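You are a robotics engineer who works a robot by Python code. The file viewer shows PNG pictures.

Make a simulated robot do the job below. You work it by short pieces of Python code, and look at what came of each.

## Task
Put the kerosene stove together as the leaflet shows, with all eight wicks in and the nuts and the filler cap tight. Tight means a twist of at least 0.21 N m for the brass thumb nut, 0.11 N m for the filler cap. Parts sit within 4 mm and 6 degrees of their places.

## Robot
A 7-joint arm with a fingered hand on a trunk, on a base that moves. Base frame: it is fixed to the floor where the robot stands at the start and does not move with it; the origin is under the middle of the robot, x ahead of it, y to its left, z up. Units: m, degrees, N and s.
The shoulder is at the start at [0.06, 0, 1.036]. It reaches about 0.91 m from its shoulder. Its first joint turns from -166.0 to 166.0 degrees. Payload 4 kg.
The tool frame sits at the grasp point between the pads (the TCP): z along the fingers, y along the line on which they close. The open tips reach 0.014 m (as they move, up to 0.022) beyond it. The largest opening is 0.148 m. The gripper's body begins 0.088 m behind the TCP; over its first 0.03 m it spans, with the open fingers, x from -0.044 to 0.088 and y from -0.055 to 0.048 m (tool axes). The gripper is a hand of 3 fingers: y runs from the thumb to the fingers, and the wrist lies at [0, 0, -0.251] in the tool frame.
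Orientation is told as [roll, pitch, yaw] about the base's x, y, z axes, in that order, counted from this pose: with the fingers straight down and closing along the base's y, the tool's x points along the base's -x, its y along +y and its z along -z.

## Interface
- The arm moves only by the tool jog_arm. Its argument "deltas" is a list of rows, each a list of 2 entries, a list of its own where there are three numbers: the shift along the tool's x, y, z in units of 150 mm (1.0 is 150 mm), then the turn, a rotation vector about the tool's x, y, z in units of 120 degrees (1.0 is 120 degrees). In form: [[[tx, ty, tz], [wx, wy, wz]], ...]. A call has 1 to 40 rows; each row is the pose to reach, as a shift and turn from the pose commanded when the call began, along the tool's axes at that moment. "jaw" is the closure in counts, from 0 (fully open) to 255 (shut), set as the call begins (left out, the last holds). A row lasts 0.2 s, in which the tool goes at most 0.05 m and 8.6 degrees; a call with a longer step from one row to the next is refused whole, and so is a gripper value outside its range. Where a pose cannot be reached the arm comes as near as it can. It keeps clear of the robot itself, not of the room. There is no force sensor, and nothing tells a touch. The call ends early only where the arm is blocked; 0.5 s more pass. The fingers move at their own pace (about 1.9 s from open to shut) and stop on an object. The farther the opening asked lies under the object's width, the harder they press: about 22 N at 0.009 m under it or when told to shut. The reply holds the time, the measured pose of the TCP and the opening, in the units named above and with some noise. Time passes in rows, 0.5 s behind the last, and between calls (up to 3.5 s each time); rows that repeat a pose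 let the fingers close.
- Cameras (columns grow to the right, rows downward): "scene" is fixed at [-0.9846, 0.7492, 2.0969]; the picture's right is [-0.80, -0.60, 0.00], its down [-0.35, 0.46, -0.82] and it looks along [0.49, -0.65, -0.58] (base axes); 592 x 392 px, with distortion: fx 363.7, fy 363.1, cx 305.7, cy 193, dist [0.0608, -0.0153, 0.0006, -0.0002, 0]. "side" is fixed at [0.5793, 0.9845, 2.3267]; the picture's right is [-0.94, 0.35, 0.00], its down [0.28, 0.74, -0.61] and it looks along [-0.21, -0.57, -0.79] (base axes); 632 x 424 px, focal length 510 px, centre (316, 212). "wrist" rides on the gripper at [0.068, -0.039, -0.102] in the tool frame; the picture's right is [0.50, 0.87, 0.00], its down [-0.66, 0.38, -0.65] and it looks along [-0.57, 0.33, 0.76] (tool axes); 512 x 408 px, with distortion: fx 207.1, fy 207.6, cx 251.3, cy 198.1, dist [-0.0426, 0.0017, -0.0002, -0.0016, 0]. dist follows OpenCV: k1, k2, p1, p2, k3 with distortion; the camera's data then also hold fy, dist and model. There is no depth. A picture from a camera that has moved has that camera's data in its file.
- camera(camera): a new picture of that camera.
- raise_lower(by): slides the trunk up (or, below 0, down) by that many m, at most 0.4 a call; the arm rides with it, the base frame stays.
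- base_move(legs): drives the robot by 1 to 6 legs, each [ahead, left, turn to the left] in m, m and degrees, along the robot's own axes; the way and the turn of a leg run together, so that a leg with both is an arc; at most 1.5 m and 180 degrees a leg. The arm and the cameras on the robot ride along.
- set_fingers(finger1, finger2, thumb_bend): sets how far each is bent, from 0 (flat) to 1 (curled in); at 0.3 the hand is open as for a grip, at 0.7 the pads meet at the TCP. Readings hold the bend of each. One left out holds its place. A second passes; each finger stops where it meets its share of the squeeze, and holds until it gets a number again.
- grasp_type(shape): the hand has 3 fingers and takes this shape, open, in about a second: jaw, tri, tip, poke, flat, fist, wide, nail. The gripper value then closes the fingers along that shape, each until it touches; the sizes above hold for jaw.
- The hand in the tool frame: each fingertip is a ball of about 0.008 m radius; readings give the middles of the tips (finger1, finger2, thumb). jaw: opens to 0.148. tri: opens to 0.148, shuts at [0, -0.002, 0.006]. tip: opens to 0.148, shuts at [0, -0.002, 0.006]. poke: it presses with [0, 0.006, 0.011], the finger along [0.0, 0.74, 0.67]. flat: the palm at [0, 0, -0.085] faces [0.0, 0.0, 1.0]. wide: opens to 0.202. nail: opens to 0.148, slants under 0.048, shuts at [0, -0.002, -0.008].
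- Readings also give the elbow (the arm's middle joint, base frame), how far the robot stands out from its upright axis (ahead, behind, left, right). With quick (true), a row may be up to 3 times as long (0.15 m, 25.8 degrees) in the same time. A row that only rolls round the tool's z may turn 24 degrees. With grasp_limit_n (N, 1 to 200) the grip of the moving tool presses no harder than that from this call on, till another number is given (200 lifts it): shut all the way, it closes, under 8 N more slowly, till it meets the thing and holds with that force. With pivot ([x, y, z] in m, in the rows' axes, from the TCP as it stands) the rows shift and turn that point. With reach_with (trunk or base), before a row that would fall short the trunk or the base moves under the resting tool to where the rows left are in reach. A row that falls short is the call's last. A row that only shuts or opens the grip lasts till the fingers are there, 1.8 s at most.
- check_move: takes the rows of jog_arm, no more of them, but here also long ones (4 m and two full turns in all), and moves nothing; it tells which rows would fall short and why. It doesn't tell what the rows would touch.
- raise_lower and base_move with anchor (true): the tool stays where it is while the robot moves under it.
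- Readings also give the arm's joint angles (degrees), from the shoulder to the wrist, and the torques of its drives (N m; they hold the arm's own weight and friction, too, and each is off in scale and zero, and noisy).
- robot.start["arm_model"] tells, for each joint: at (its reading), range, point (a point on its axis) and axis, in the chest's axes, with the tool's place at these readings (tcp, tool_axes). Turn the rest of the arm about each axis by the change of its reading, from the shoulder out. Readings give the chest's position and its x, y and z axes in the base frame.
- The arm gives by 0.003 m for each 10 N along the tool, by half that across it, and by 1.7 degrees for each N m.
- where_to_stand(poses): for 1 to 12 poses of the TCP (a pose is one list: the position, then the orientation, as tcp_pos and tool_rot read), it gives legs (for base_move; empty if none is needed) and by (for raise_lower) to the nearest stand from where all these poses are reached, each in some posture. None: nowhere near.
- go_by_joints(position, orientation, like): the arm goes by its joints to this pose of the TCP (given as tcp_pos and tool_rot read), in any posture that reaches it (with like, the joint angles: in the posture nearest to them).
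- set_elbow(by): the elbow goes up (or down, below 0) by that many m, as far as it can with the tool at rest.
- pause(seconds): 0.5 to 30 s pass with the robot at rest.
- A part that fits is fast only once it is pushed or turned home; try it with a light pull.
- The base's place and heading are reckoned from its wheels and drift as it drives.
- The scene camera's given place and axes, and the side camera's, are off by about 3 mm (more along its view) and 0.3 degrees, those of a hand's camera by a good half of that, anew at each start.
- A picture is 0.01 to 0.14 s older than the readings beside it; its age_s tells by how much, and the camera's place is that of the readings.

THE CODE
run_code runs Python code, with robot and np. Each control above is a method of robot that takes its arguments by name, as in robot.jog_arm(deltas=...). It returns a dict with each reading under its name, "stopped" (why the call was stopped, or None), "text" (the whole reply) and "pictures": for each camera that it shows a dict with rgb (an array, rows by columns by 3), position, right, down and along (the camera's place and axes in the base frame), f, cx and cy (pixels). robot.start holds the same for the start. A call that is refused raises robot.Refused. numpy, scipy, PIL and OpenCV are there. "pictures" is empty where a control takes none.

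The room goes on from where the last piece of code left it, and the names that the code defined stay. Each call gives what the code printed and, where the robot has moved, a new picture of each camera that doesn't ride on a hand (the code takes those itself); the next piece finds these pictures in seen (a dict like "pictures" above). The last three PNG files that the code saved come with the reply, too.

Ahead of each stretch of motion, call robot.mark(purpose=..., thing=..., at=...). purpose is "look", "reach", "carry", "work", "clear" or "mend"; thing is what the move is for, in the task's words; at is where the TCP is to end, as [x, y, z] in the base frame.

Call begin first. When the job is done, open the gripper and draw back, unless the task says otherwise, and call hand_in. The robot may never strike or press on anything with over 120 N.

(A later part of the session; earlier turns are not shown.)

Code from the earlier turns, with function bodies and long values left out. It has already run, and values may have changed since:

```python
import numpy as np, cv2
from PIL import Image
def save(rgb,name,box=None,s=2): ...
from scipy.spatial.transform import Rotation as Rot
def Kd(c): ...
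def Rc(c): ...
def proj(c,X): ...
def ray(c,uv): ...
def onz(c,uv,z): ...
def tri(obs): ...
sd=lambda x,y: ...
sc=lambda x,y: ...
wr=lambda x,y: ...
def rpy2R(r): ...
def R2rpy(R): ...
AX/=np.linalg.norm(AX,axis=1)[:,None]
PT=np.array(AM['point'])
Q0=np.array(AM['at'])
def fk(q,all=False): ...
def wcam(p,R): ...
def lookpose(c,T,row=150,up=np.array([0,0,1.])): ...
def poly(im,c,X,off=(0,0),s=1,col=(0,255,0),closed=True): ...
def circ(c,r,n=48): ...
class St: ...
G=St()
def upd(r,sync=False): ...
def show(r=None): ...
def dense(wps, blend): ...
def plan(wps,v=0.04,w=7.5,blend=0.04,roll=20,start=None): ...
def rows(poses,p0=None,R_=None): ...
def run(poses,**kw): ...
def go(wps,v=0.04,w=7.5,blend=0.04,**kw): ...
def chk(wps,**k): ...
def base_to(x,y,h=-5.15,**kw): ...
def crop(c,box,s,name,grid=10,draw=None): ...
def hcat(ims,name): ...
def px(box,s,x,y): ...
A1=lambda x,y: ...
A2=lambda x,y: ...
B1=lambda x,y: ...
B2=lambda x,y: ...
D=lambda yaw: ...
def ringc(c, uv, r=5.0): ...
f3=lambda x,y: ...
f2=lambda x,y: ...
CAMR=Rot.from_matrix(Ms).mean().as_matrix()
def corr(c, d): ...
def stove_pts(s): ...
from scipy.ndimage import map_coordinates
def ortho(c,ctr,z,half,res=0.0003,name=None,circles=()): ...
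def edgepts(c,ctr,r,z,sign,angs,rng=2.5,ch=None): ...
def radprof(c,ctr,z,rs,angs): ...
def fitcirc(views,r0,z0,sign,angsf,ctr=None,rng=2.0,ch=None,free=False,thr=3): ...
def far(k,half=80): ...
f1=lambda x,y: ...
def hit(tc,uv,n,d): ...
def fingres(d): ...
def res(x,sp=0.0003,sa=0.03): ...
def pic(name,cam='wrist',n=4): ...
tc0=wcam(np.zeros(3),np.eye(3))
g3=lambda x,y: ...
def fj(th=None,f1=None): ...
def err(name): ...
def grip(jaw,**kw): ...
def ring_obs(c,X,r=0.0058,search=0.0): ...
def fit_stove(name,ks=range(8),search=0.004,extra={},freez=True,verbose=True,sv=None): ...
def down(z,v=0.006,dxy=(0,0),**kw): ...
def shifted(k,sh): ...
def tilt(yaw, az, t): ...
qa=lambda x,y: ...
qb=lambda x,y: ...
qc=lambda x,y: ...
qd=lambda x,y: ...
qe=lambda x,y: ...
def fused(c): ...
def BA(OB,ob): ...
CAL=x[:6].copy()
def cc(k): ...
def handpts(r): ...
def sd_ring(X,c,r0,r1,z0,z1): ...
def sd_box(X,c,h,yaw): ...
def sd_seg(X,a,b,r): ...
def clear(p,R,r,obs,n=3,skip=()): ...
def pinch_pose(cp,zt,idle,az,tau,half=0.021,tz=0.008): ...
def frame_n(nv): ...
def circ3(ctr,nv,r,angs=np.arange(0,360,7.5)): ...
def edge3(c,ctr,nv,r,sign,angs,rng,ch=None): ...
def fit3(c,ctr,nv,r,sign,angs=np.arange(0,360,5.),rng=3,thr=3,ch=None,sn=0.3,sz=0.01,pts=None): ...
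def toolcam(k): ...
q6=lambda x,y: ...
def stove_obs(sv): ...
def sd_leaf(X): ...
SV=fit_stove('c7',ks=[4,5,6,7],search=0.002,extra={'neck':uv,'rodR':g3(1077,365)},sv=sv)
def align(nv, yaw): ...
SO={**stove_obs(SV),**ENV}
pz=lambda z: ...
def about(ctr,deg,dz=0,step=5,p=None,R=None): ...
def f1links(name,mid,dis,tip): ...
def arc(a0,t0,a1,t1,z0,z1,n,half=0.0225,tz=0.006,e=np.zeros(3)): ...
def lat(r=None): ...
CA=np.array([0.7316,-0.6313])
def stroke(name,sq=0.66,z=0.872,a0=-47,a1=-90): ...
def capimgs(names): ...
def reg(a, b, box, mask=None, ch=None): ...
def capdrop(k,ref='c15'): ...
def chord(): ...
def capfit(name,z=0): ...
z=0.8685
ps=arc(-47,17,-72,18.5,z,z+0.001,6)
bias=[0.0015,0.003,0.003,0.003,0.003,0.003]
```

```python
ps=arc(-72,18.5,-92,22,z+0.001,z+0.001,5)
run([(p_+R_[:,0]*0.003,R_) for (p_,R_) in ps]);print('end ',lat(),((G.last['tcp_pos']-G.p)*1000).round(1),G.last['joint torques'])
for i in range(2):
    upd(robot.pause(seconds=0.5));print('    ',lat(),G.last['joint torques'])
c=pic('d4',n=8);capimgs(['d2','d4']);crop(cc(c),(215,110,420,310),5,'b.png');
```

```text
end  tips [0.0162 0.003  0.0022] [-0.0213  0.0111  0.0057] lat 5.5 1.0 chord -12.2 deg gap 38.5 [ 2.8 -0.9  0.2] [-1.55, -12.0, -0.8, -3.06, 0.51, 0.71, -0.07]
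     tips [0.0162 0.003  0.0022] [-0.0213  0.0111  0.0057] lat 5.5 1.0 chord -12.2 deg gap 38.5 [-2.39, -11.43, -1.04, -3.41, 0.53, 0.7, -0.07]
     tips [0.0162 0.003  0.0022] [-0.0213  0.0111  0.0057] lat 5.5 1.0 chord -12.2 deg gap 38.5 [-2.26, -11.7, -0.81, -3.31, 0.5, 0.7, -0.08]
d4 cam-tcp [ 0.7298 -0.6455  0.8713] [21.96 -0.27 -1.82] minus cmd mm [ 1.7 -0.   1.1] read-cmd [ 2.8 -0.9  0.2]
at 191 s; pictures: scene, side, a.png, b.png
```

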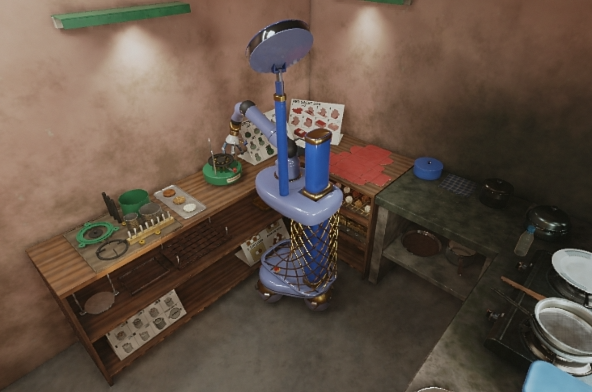

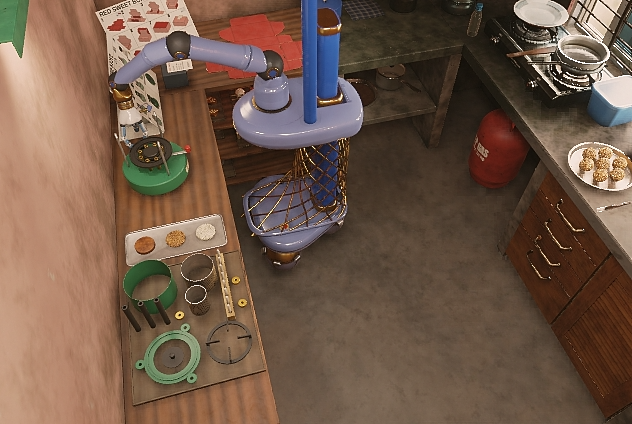

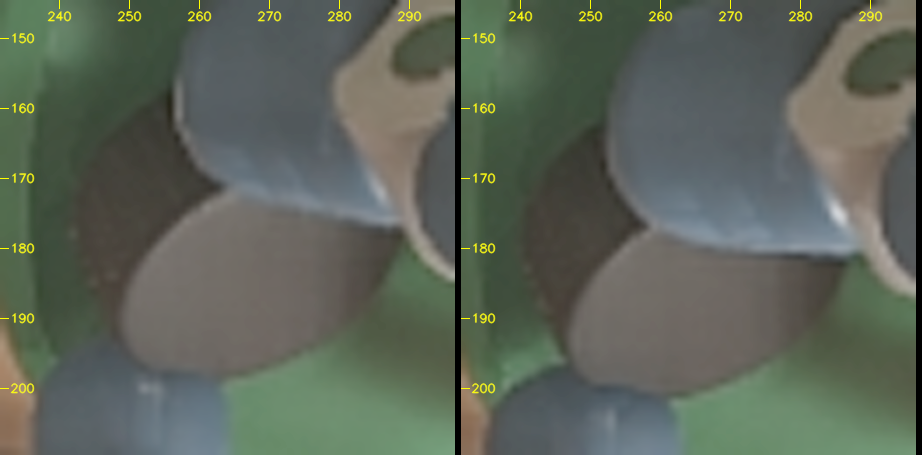

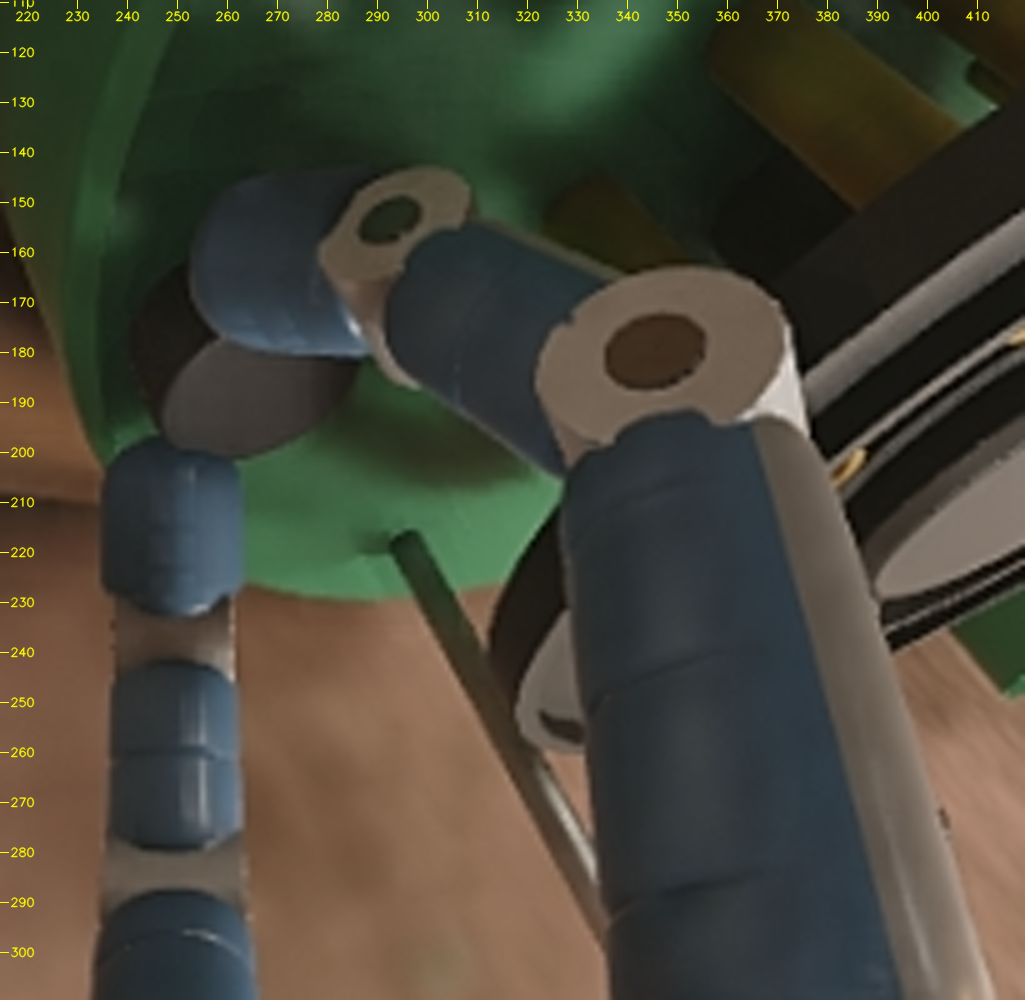

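```python
def jac(q,chestR,chestp,pt):
    R=np.eye(3);t=np.zeros(3);J=[]
    for i in range(7):
        a=chestR@R@AX[i];o=chestR@(R@PT[i]+t)+chestp;J.append(np.r_[np.cross(a,pt-o),a])
        Ri=Rot.from_rotvec(AX[i]*np.radians(q[i]-Q0[i])).as_matrix();t=R@(PT[i]-Ri@PT[i])+t;R=R@Ri
    return np.array(J)
def wrench(rd_,base,pt,tq=None):
    J=jac(rd_['joint angles'],np.array(rd_['chest axes']).T,np.array(rd_['chest position']),pt)
    sg=np.array([.5,.5,.4,.3,.12,.12,.02]);d=np.array(rd_['joint torques'] if tq is None else tq)-base
    A=np.vstack([J/sg[:,None],np.c_[np.zeros((2,3)),np.eye(2),np.zeros(2)]/0.05])
    w=np.linalg.lstsq(A,np.r_[d/sg,0,0],rcond=None)[0];return w
pt=np.r_[CA,0.868]
free=np.mean([G.pics['c%d'%i]['read']['joint torques'] for i in range(16,35)],0);print(free)
op=np.array([-0.43,-12.17,-1.55,-3.77,0.31,0.22,-0.07])
for k in ('c35','d2','d4'):
    print(k,'vs open',wrench(G.pics[k]['read'],op,pt),'vs free-run',wrench(G.pics[k]['read'],free,pt))
print('free-run vs open',wrench(G.pics['c30']['read'],op,pt,free))
```

```text
[ -0.3026 -12.1805  -1.8921  -3.8789   0.3947  -0.0116  -0.0479]
c35 vs open [ 0.3042  3.0258 -0.5727 -0.0085  0.0023 -0.1091] vs free-run [-0.4509  3.3676 -0.2088 -0.0115  0.005  -0.0943]
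d2 vs open [ 0.3388  3.1027 -0.7595 -0.0197  0.0051 -0.1159] vs free-run [-0.4076  3.4494 -0.3942 -0.0225  0.0077 -0.0994]
d4 vs open [-0.8301  2.2614 -0.4266 -0.0056  0.0013 -0.0034] vs free-run [-1.5779  2.6168 -0.0622 -0.0083  0.0039  0.0114]
free-run vs open [ 0.7553 -0.3546 -0.3596  0.0027 -0.0026 -0.0163]
at 191 s; pictures: none, as the robot has not moved
```

```python
upd(robot.set_fingers(finger1=0.58,finger2=0.58));print('open',lat())
z=0.8678
ps=arc(-92,22,-52,10.5,z+0.001,z,6,half=0.0195)
print([clear(p_,R_,[0.031,0.031,0.109],SO,1,('tank',)) for p_,R_ in ps])
ps=arc(-92,22,-52,10.5,z+0.001,z,6,half=0.021)
run(ps)
upd(robot.set_fingers(thumb_bend=0.56));print(G.last['fingertips'],G.last['joint torques'])
b0=np.array(G.last['joint torques'])
grip(255);print(G.last['shape'],lat(),(G.last['tcp_pos']-G.p)*1000,G.last['joint torques'])
c=pic('d5',n=6);crop(cc(c),(170,110,350,240),6,'a.png');
```

```text
open tips [0.0283 0.0152 0.0049] [-0.0279  0.0159  0.0061] lat 1.0 0.2 chord -0.7 deg gap 56.2
[[(2.7, 'plate', 'f1-m')], [(6.4, 'plate', 'f1-m')], [(10.2, 'plate', 'f1-m')], [(14.0, 'plate', 'f1-m')], [(8.3, 'plate', 'f2-m')], [(2.1, 'plate', 'f2-m')]]
[[0.0277, 0.0162, 0.0059], [-0.0279, 0.0159, 0.0061], [-0.0005, -0.0439, 0.0099]] [-0.34, -12.87, -2.01, -4.04, 0.14, 0.14, -0.04]
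w 0.014 [0.71, 0.71, 0.74] [[0.011, 0.0024, 0.0005], [-0.0116, 0.0015, 0.001], [-0.0002, -0.0021, 0.0019]]
wide tips [0.011  0.0024 0.0005] [-0.0116  0.0015  0.001 ] lat 3.4 4.5 chord 2.3 deg gap 22.6 [ 4.6871 -3.744   1.01  ] [-5.27, -11.24, 0.67, -2.04, 0.88, 1.95, -0.07]
d5 cam-tcp [ 0.7429 -0.6443  0.8717] [10.07 -0.16 38.08] minus cmd mm [ 3.2 -2.7  0.2] read-cmd [ 4.7 -3.7  1. ]
at 198 s; pictures: scene, side, a.png
```

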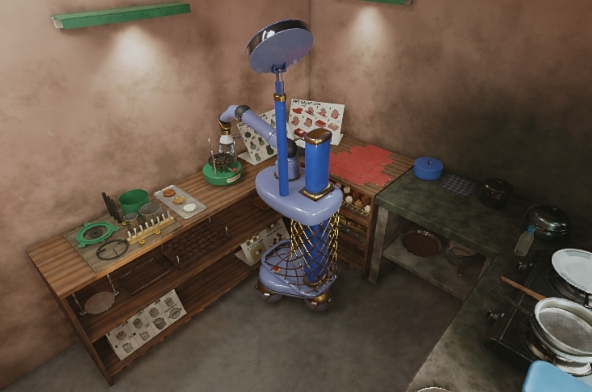

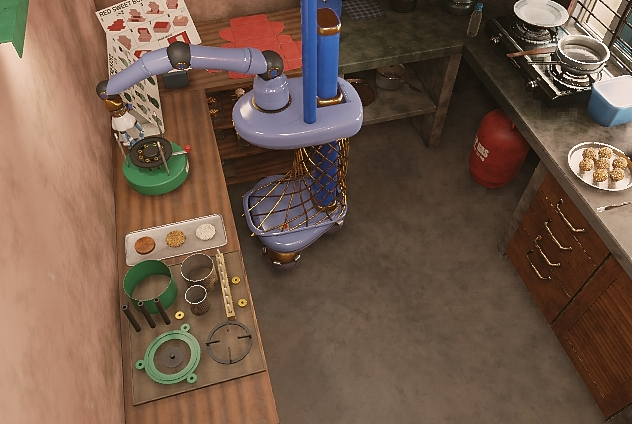

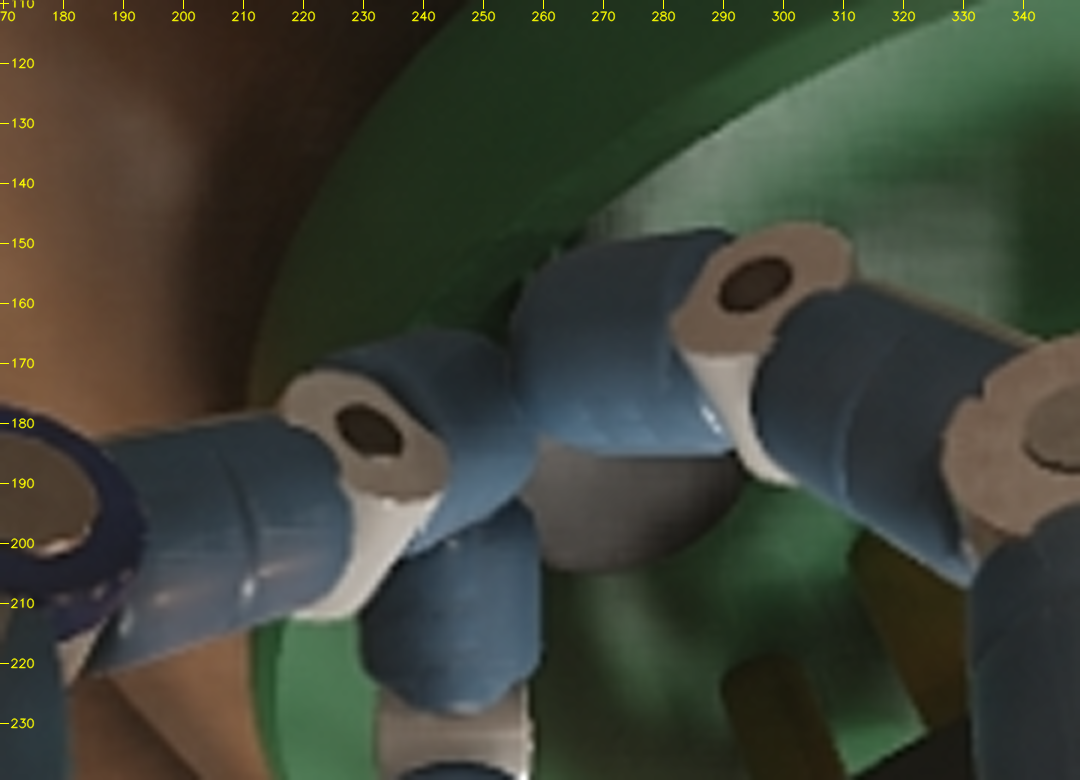

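```python
robot.mark(purpose='mend',thing='filler cap',at=[0.738,-0.639,0.871])
print('d5 wrench',wrench(G.pics['d5']['read'],b0,pt))
upd(robot.set_fingers(finger1=0.585,finger2=0.585,thumb_bend=0.6));print(G.last['fingertips'],(G.last['tcp_pos']-G.p)*1000,G.last['joint torques'])
c=pic('d6',n=8);c=cc(c)
ct,nv,N,rs_=fit3(c,np.r_[CA,0.871],[0,0,1.],0.014,-1,rng=2.5,thr=4,sn=0.01);print(ct,nv,N,rs_)
crop(c,(200,120,330,230),8,'a.png',draw=[(circ(np.r_[CA,0.871],0.014),),(circ(np.r_[CA,0.859],0.0148),(255,0,0))]);
```

```text
d5 wrench [-5.3936  6.4637 -0.7196 -0.0248  0.0027  0.0442]
[[0.0278, 0.0163, 0.0068], [-0.0269, 0.0172, 0.0067], [-0.0001, -0.0272, 0.0057]] [1.3871 0.256  0.21  ] [-0.31, -12.85, -2.09, -3.83, 0.15, 0.1, -0.09]
d6 cam-tcp [ 0.7409 -0.6413  0.8714] [10.24 -0.09 38.09] minus cmd mm [ 1.3  0.2 -0.1] read-cmd [1.4 0.3 0.2]
[ 0.732  -0.6311  0.8712] [-0.0415  0.0128  0.9991] 70 0.11365753759614433
at 199 s; pictures: scene, side, a.png
```

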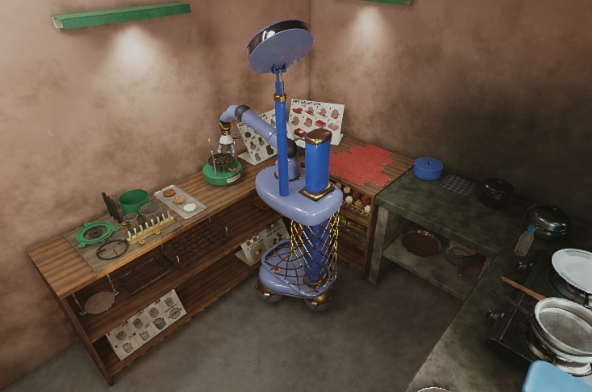

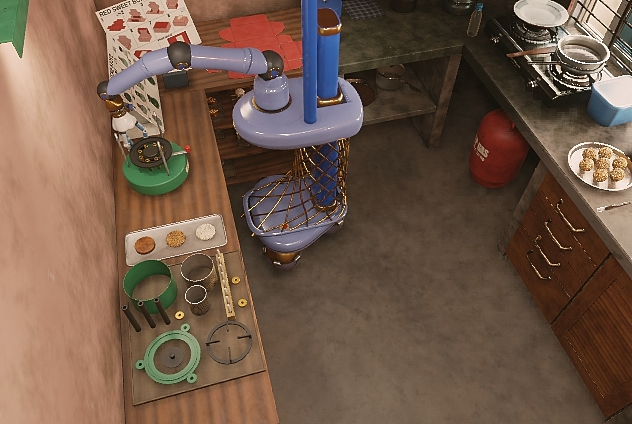

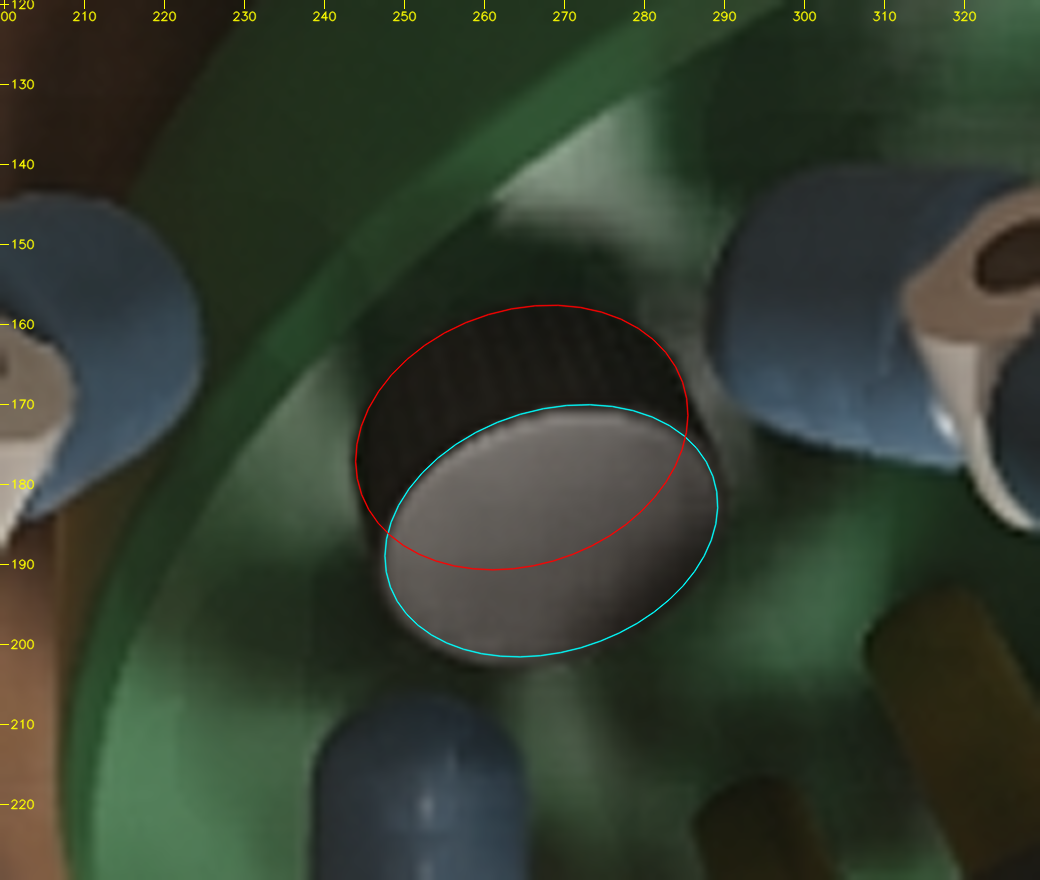

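```python
robot.mark(purpose='work',thing='filler cap',at=[0.735,-0.637,0.870])
z=0.8662;hf=0.0121
for az in (-54,-57,-60,-80,-85,-90):
    p_,R_=pinch_pose(CA,z,'th',az,10,hf,0.006);print(az,clear(p_,R_,[0.03,0.03,0.027],SO,1,('tank',)),clear(p_,R_,[0.023,0.023,0.015],SO,1,('tank',)))
e=np.array([0.0007,0,0.0003])
p_,R_=pinch_pose(CA,z,'th',-57,10,hf,0.006);go([(p_-e,R_)],v=0.004,w=3);b0=np.array(G.last['joint torques']);print(b0,(G.last['tcp_pos']-G.p)*1000)
upd(robot.set_fingers(finger1=0.69,finger2=0.69,thumb_bend=0.74));print(G.last['fingertips'],(G.last['tcp_pos']-G.p)*1000,G.last['joint torques'])
c=pic('d7',n=6);crop(cc(c),(200,120,330,230),8,'a.png');
```

```text
-54 [(-0.5, 'plate', 'f2-m')] [(0.5, 'plate', 'f2-m')]
-57 [(1.8, 'plate', 'f2-m')] [(2.7, 'plate', 'f2-m')]
-60 [(4.1, 'plate', 'f2-m')] [(4.8, 'plate', 'f2-m')]
-80 [(-3.3, 'plate', 'f1-m')] [(-2.2, 'plate', 'f1-m')]
-85 [(-7.3, 'plate', 'f1-m')] [(-5.9, 'plate', 'f1-m')]
-90 [(-11.4, 'plate', 'f1-m')] [(-9.6, 'plate', 'f1-m')]
[ -0.2  -12.23  -1.97  -4.07   0.12   0.21  -0.1 ] [1.6854 0.6439 0.9043]
[[0.0208, 0.012, 0.0105], [-0.02, 0.0109, 0.0114], [0.0, -0.0079, 0.006]] [ 3.2854 -3.3561 -1.0957] [-4.83, -12.04, 0.26, -2.76, 1.02, 1.57, -0.06]
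d7 cam-tcp [ 0.7376 -0.6413  0.8709] [ 9.84 -0.11 33.08] minus cmd mm [ 2.4 -3.4  0.3] read-cmd [ 3.3 -3.4 -1.1]
at 201 s; pictures: scene, side, a.png
```

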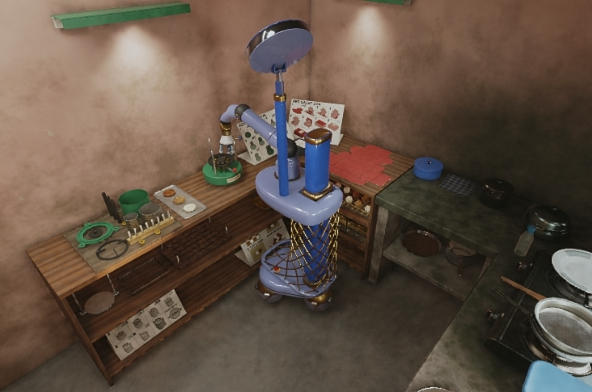

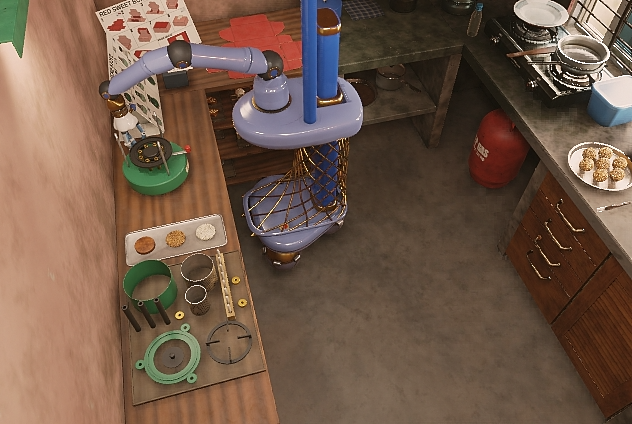

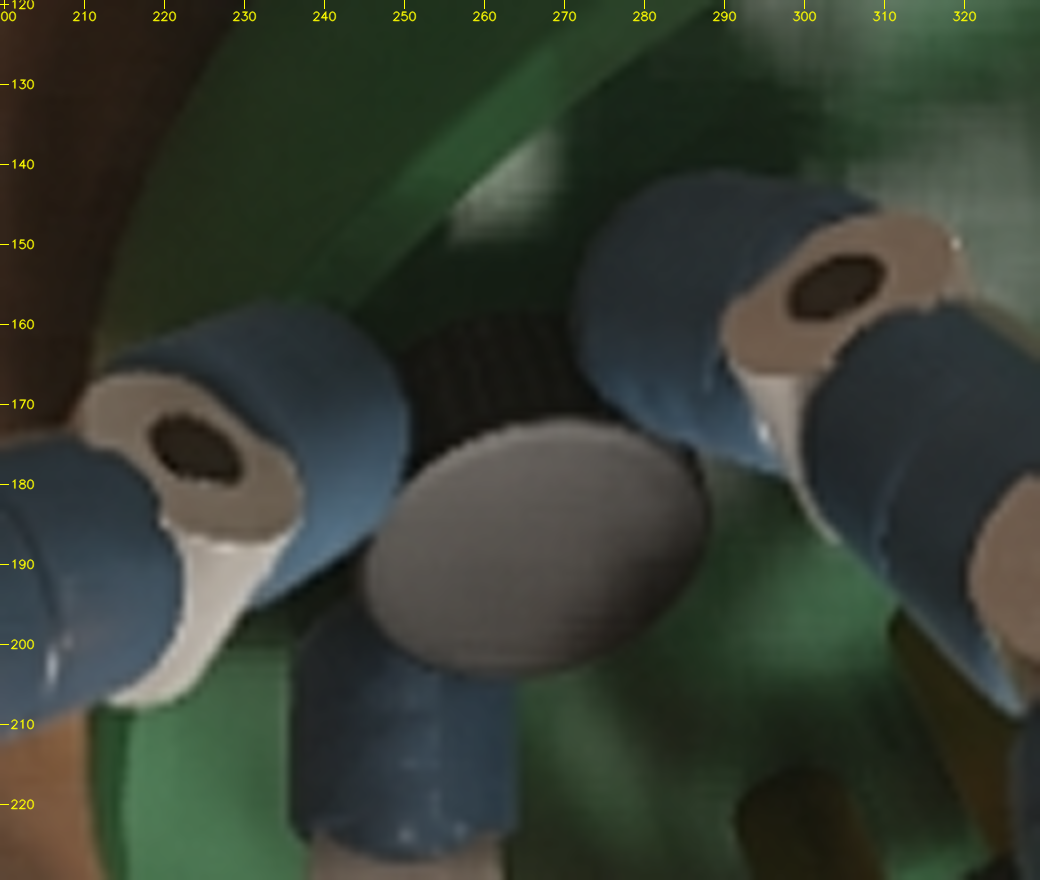

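```python
b1=np.array(G.last['joint torques'])
run(about(CA,-27,0,4.5));print(G.last['fingertips'],((G.last['tcp_pos']-G.p)*1000).round(1),G.last['joint torques'],G.last['tool_rot'])
T_=[G.last['joint torques']]
upd(robot.pause(seconds=0.5));T_.append(G.last['joint torques']);print(T_)
c=pic('d8',n=6);crop(cc(c),(200,120,400,290),6,'a.png')
print(wrench(c['read'],np.array([-0.4,-12.2,-1.9,-3.9,0.3,0.1,-0.07]),pt,np.mean(T_,0)))
```

```text
[[0.0237, 0.0081, 0.0112], [-0.0174, 0.0096, 0.0096], [0.0003, -0.0069, 0.0047]] [ 3.9 -4.3 -1. ] [-7.49, -12.07, 0.85, -3.3, 1.52, 1.74, 0.05] [9.6, -0.1, 6.3]
[[-7.49, -12.07, 0.85, -3.3, 1.52, 1.74, 0.05], [-7.78, -11.94, 1.22, -2.85, 1.54, 1.76, 0.02]]
d8 cam-tcp [ 0.735  -0.6428  0.8703] [ 9.64 -0.14  6.33] minus cmd mm [ 3.2 -3.9 -0.3] read-cmd [ 4.  -4.3 -1. ]
[-2.8607  8.5634  0.5086 -0.0324  0.0019 -0.1121]
at 203 s; pictures: scene, side, a.png
```

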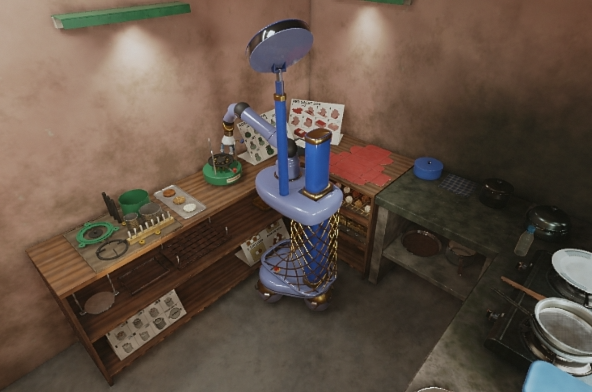

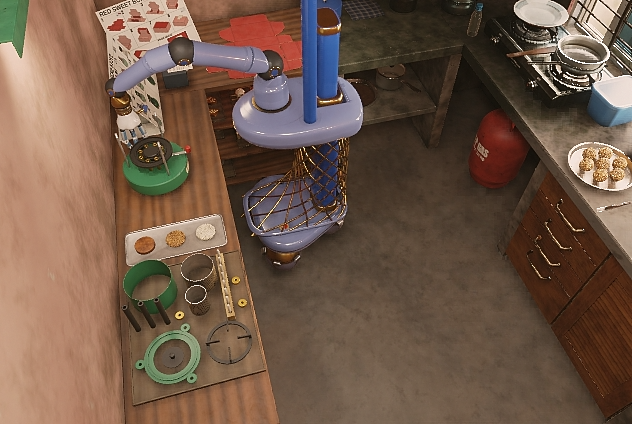

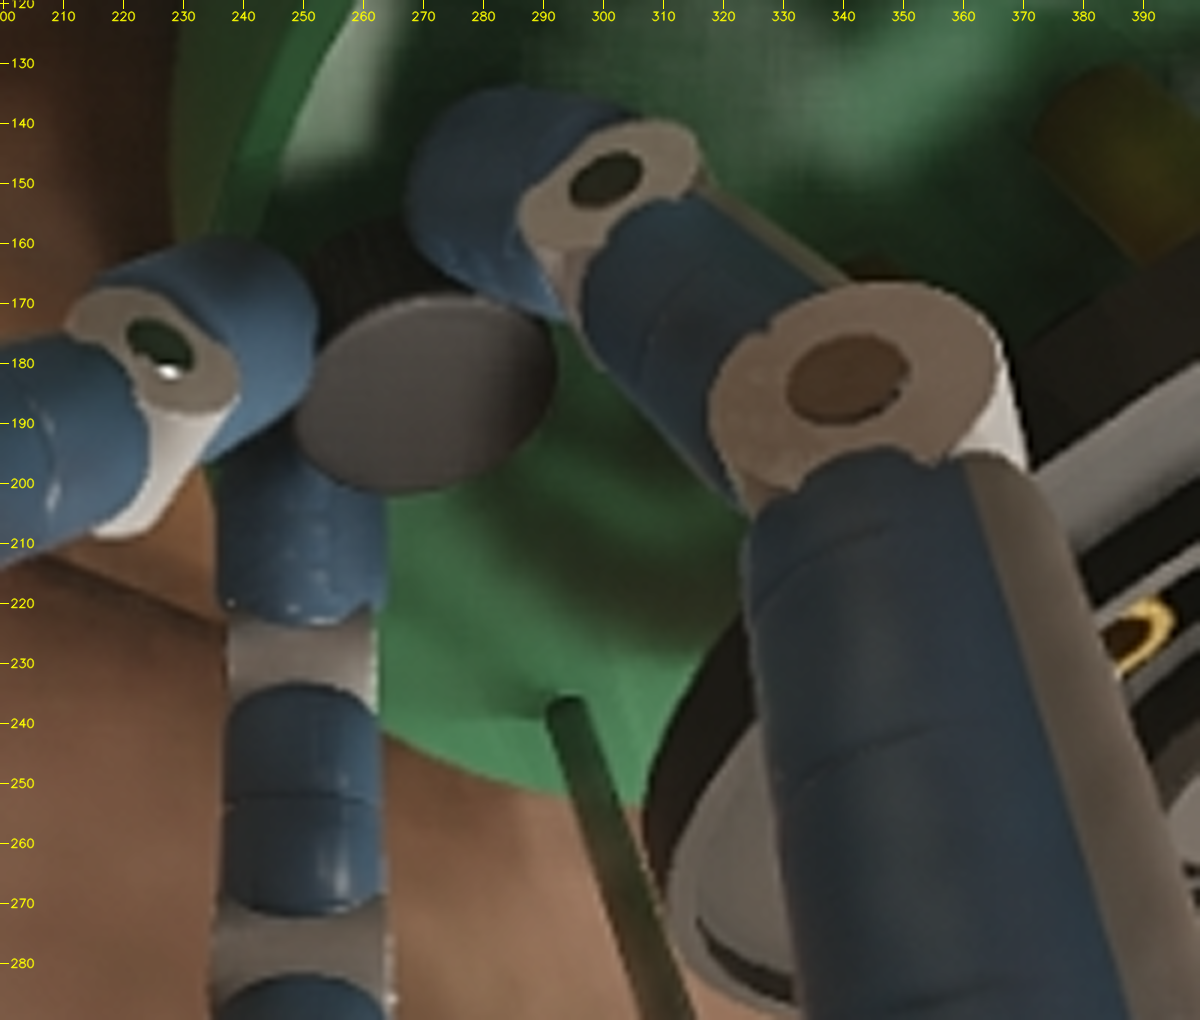

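```python
def unwrap(k):
    c=cc(k)
    best=None
    ct,nv,N,rs_=fit3(c,np.r_[CA,0.8712],[0,0,1.],0.014,-1,rng=3.5,thr=4,sn=0.002,sz=0.0002)
    a=np.radians(np.arange(-200,-40,0.25));zs=np.arange(-0.001,-0.0125,-0.0002)
    X=np.array([[ct[0]+0.0149*np.cos(b),ct[1]+0.0149*np.sin(b),ct[2]+z_] for z_ in zs for b in a]);uv=proj(c,X)
    V=map_coordinates(c['rgb'].astype(float).mean(2),[uv[:,1],uv[:,0]],order=3).reshape(len(zs),-1)
    return ct,V
ims=[]
for k in ['c32','c33','c34','c35','d0','d1','d2','d3','d4','d6','d7','d8']:
    ct,V=unwrap(k);H=V-cv2.GaussianBlur(V,(0,0),sigmaX=12,sigmaY=0.5);print(k,ct)
    im=np.clip(128+H*35,0,255).astype(np.uint8);im=cv2.resize(im,None,fx=2,fy=1.3);im=np.dstack([im]*3).copy();cv2.putText(im,k,(2,20),0,.6,(255,0,0),2);ims.append(np.pad(im,((0,4),(0,0),(0,0))))
Image.fromarray(np.vstack(ims)).save('a.png')
```

```text
c32 [ 0.7316 -0.6317  0.8712]
c33 [ 0.7308 -0.6334  0.8731]
c34 [ 0.7311 -0.6316  0.8712]
c35 [ 0.7316 -0.6304  0.8711]
d0 [ 0.732  -0.6284  0.8691]
d1 [ 0.732  -0.6305  0.8712]
d2 [ 0.7307 -0.6318  0.8716]
d3 [ 0.7335 -0.6273  0.8675]
d4 [ 0.7318 -0.6318  0.8711]
d6 [ 0.7318 -0.6319  0.8723]
d7 [ 0.7313 -0.6316  0.8712]
d8 [ 0.7303 -0.6309  0.8712]
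at 203 s; pictures: a.png
```

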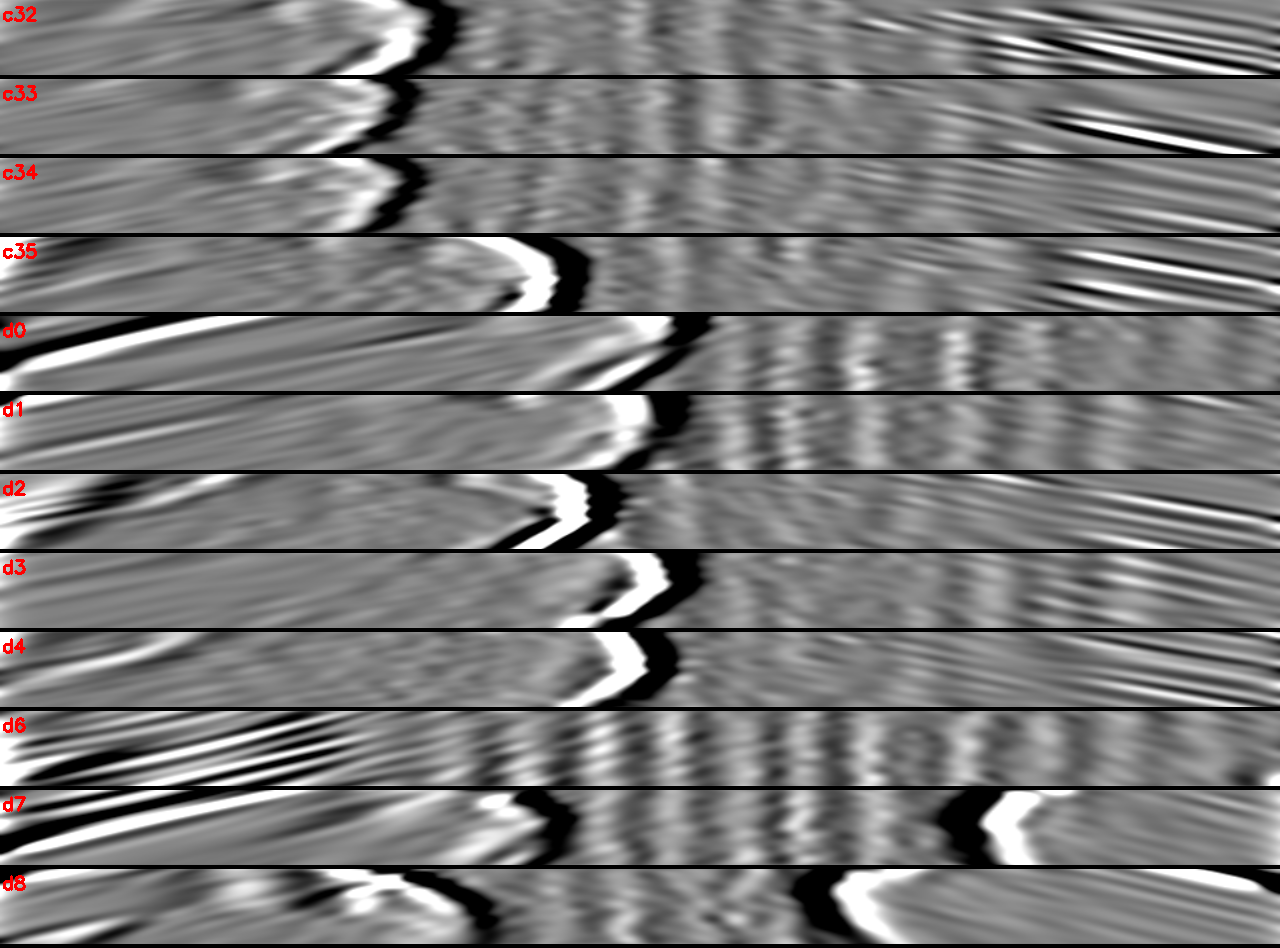

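```python
base_=np.array([-0.4,-12.2,-1.9,-3.9,0.3,0.1,-0.06])
xh=G.R[:,0]*[1,1,0];xh/=np.linalg.norm(xh)
def rep():
    print(G.last['fingertips'],((G.last['tcp_pos']-G.p)*1000).round(1),G.last['joint torques'],wrench(G.last,base_,pt))
run([(G.p+xh*d,G.R) for d in (0.0015,0.003,0.0045)]);rep()
upd(robot.pause(seconds=0.5));rep()
c=pic('d9',n=6);crop(cc(c),(200,120,400,290),6,'a.png');print(unwrap('d9')[0])
```

```text
[[0.0226, 0.0076, 0.0112], [-0.0174, 0.0096, 0.0096], [0.0, -0.0056, 0.0049]] [ 2.6 -4.1 -0.2] [-6.89, -12.34, 0.62, -2.73, 1.37, 1.73, -0.03] [-3.2217  7.7     0.9095 -0.0233 -0.0043 -0.0865]
[[0.0226, 0.0076, 0.0112], [-0.0174, 0.0096, 0.0096], [0.0, -0.0056, 0.0049]] [ 2.7 -4.1 -0.2] [-6.91, -12.23, 0.75, -3.21, 1.37, 1.72, -0.02] [-2.9034  7.7865  1.1212 -0.0273  0.0023 -0.0894]
d9 cam-tcp [ 0.7294 -0.6436  0.8707] [ 9.52 -0.2   6.32] minus cmd mm [ 2.1 -4.3  0.1] read-cmd [ 2.7 -4.1 -0.2]
[ 0.7304 -0.6317  0.8712]
at 205 s; pictures: scene, side, a.png
```

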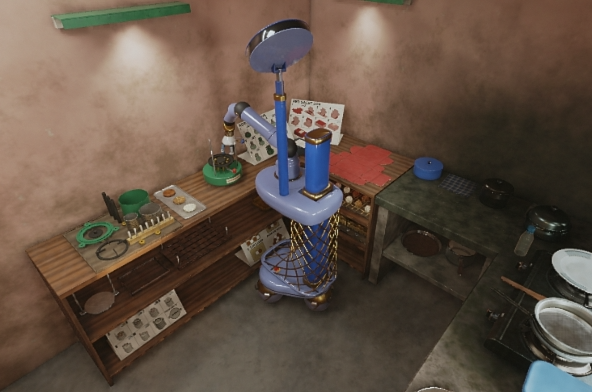

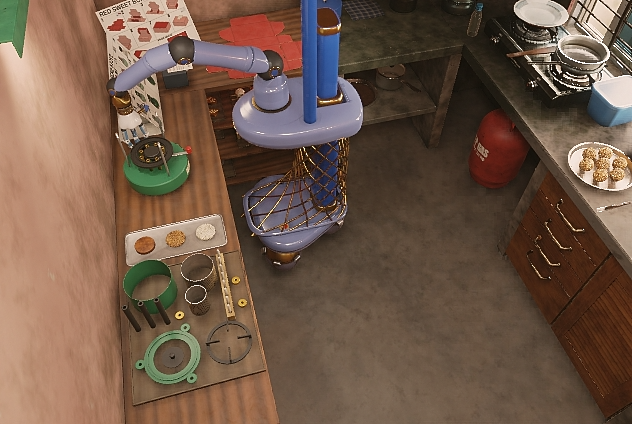

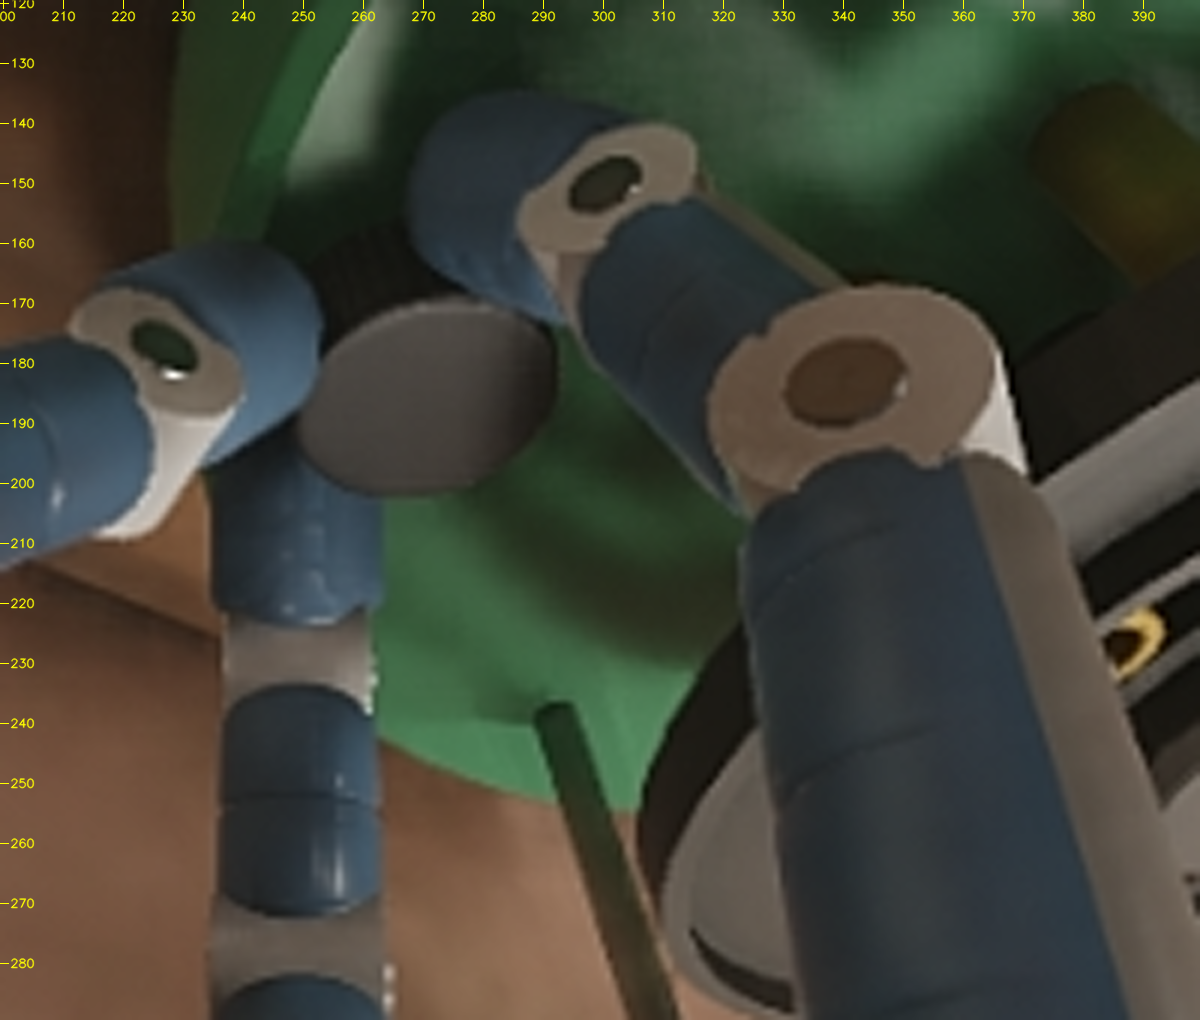

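```python
robot.mark(purpose='mend',thing='filler cap',at=[0.735,-0.641,0.868])
p=G.p.copy()
upd(robot.set_fingers(finger1=0.6,finger2=0.6,thumb_bend=0.45));print(G.last['fingertips'],(G.last['tcp_pos']-G.p)*1000,G.last['joint torques'])
CAL_old=CAL.copy();CAL[:3]+=CAMR@np.array([0,0,0.003]);tc=corr(tc0,CAL);print(tc['position'])
SV[[4,6,9]]-=0.003
c=pic('d10',n=6);c=cc(c);save(c['rgb'],'a.png',s=3)
```

```text
[[0.0246, 0.0083, 0.0031], [-0.0208, 0.0116, 0.0082], [0.0007, -0.0542, 0.006]] [ 0.571  -0.4689 -0.2957] [0.04, -12.27, -2.37, -3.81, 0.21, 0.01, -0.1]
[ 0.0681 -0.0388 -0.1021]
d10 cam-tcp [ 0.7282 -0.6399  0.8705] [ 9.84 -0.16  5.94] minus cmd mm [ 0.9 -0.5 -0.1] read-cmd [ 0.6 -0.5 -0.3]
at 207 s; pictures: scene, side, a.png
```

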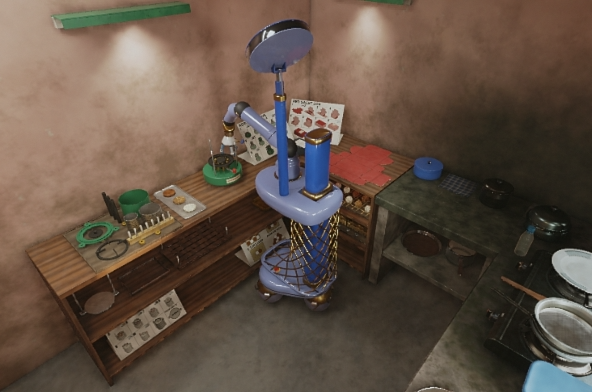

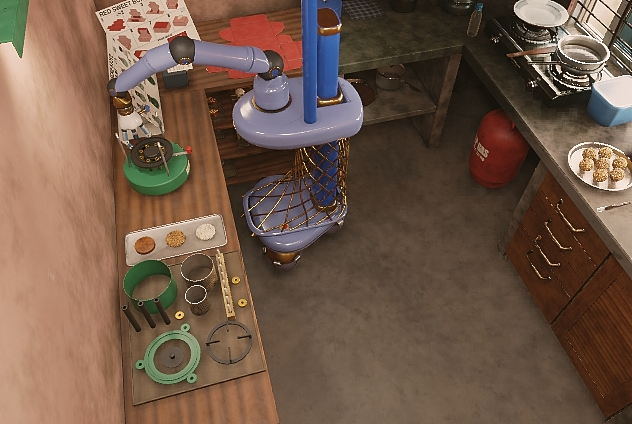

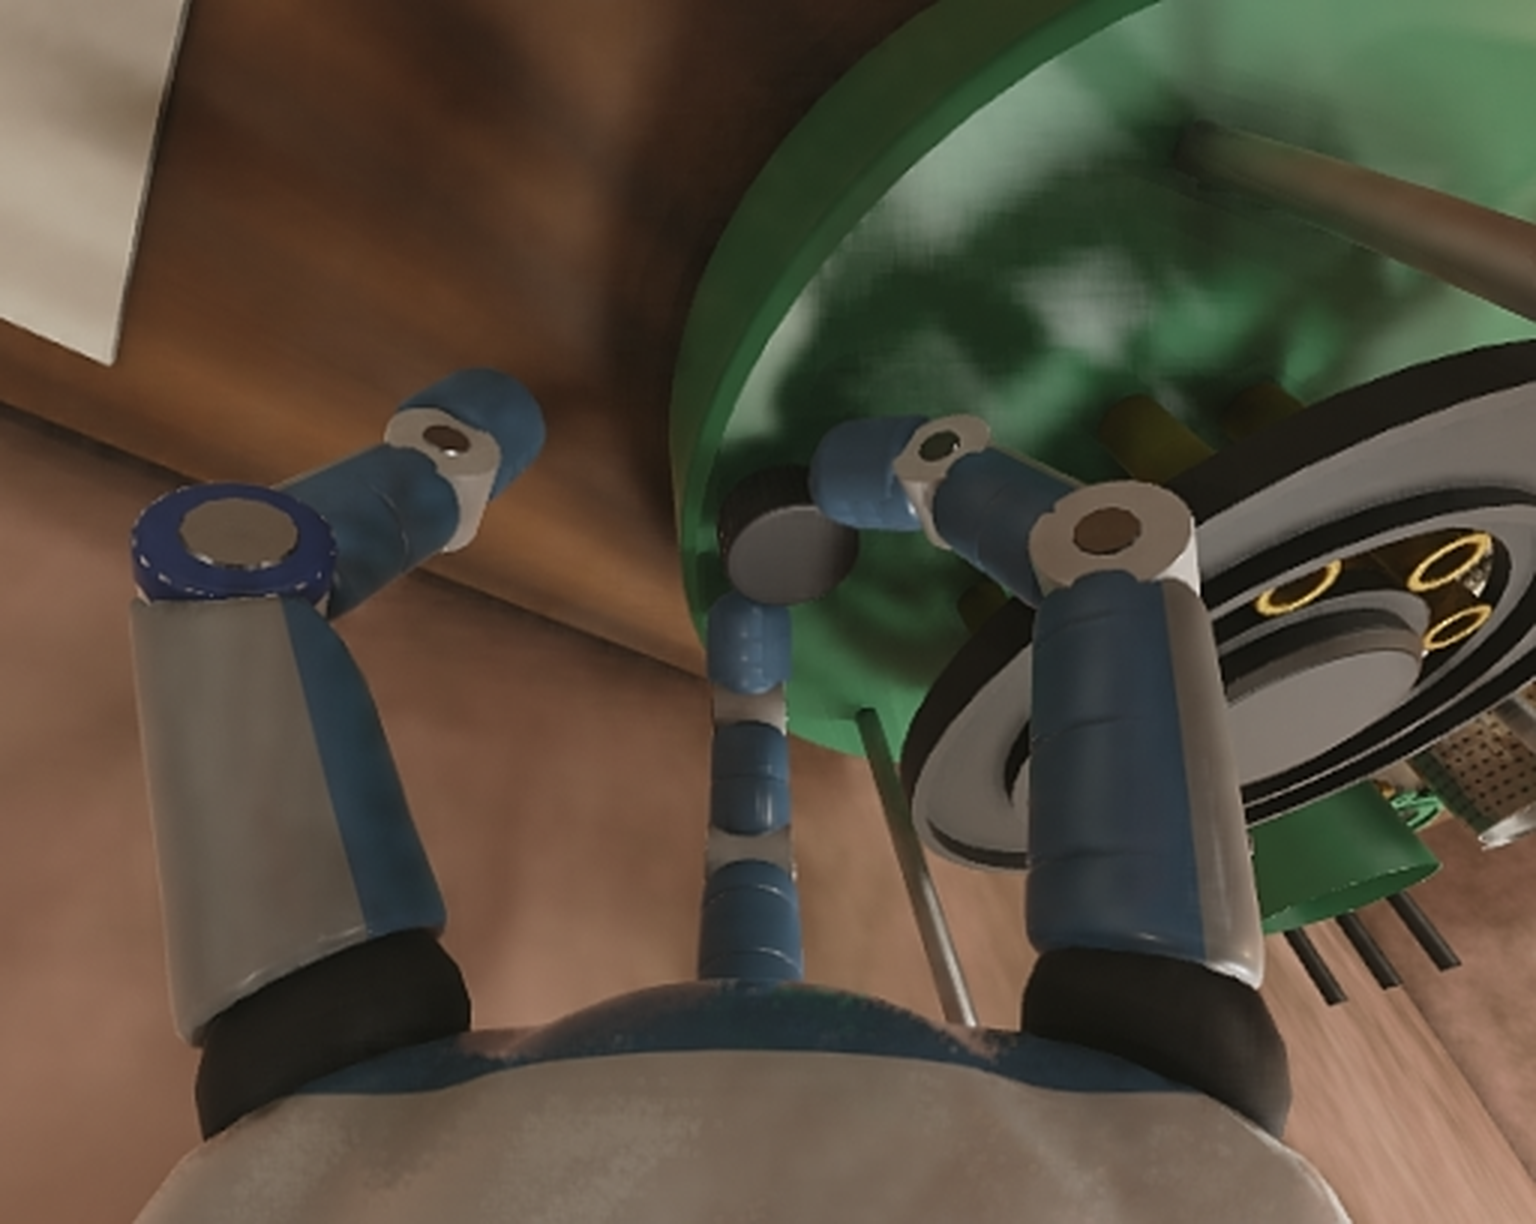

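```python
c=cc('d10')
ct,nv,N,rs_=fit3(c,onz(c,g3(785,553),0.868),[0,0,1.],0.014,-1,rng=2.5,thr=4,sn=0.002,sz=0.0002);print('cap',ct,N,rs_)
for u in [(1298,588),(1451,563),(1458,627)]: print(onz(c,g3(*u),SV[4]))
print({k:v.round(4).tolist() for k,v in stove_pts(SV).items() if k in('t3','t4','t5','t6')})
sv=SV.copy();sv[9]=0.868
S2=fit_stove('d10',ks=[],extra={'t5':g3(1298,588),'t4':g3(1451,563),'t3':g3(1458,627),'neck':proj(c,ct)[0]},sv=sv,freez=False);print(S2)
```

```text
cap [ 0.7257 -0.6302  0.8675] 57 0.14292672137009801
[ 0.6634 -0.5736  0.9055]
[ 0.6425 -0.5479  0.9055]
[ 0.6461 -0.5157  0.9055]
{'t3': [0.6504, -0.5185, 0.9055], 't4': [0.6477, -0.5513, 0.9055], 't5': [0.669, -0.5764, 0.9055], 't6': [0.7018, -0.5791, 0.9055]}
d10 ['t5', 't4', 't3', 'neck'] d [-4.7869  2.2923 -1.2291  0.0006] res [-0.2 -0.4 -2.1 -0.2  1.2  0.4  2.6 -0.2]
[  0.6838  -0.5358  -5.8426   0.043    0.9055   0.0976   1.0265   0.1028 -60.6      0.868 ]
at 207 s; pictures: none, as the robot has not moved
```

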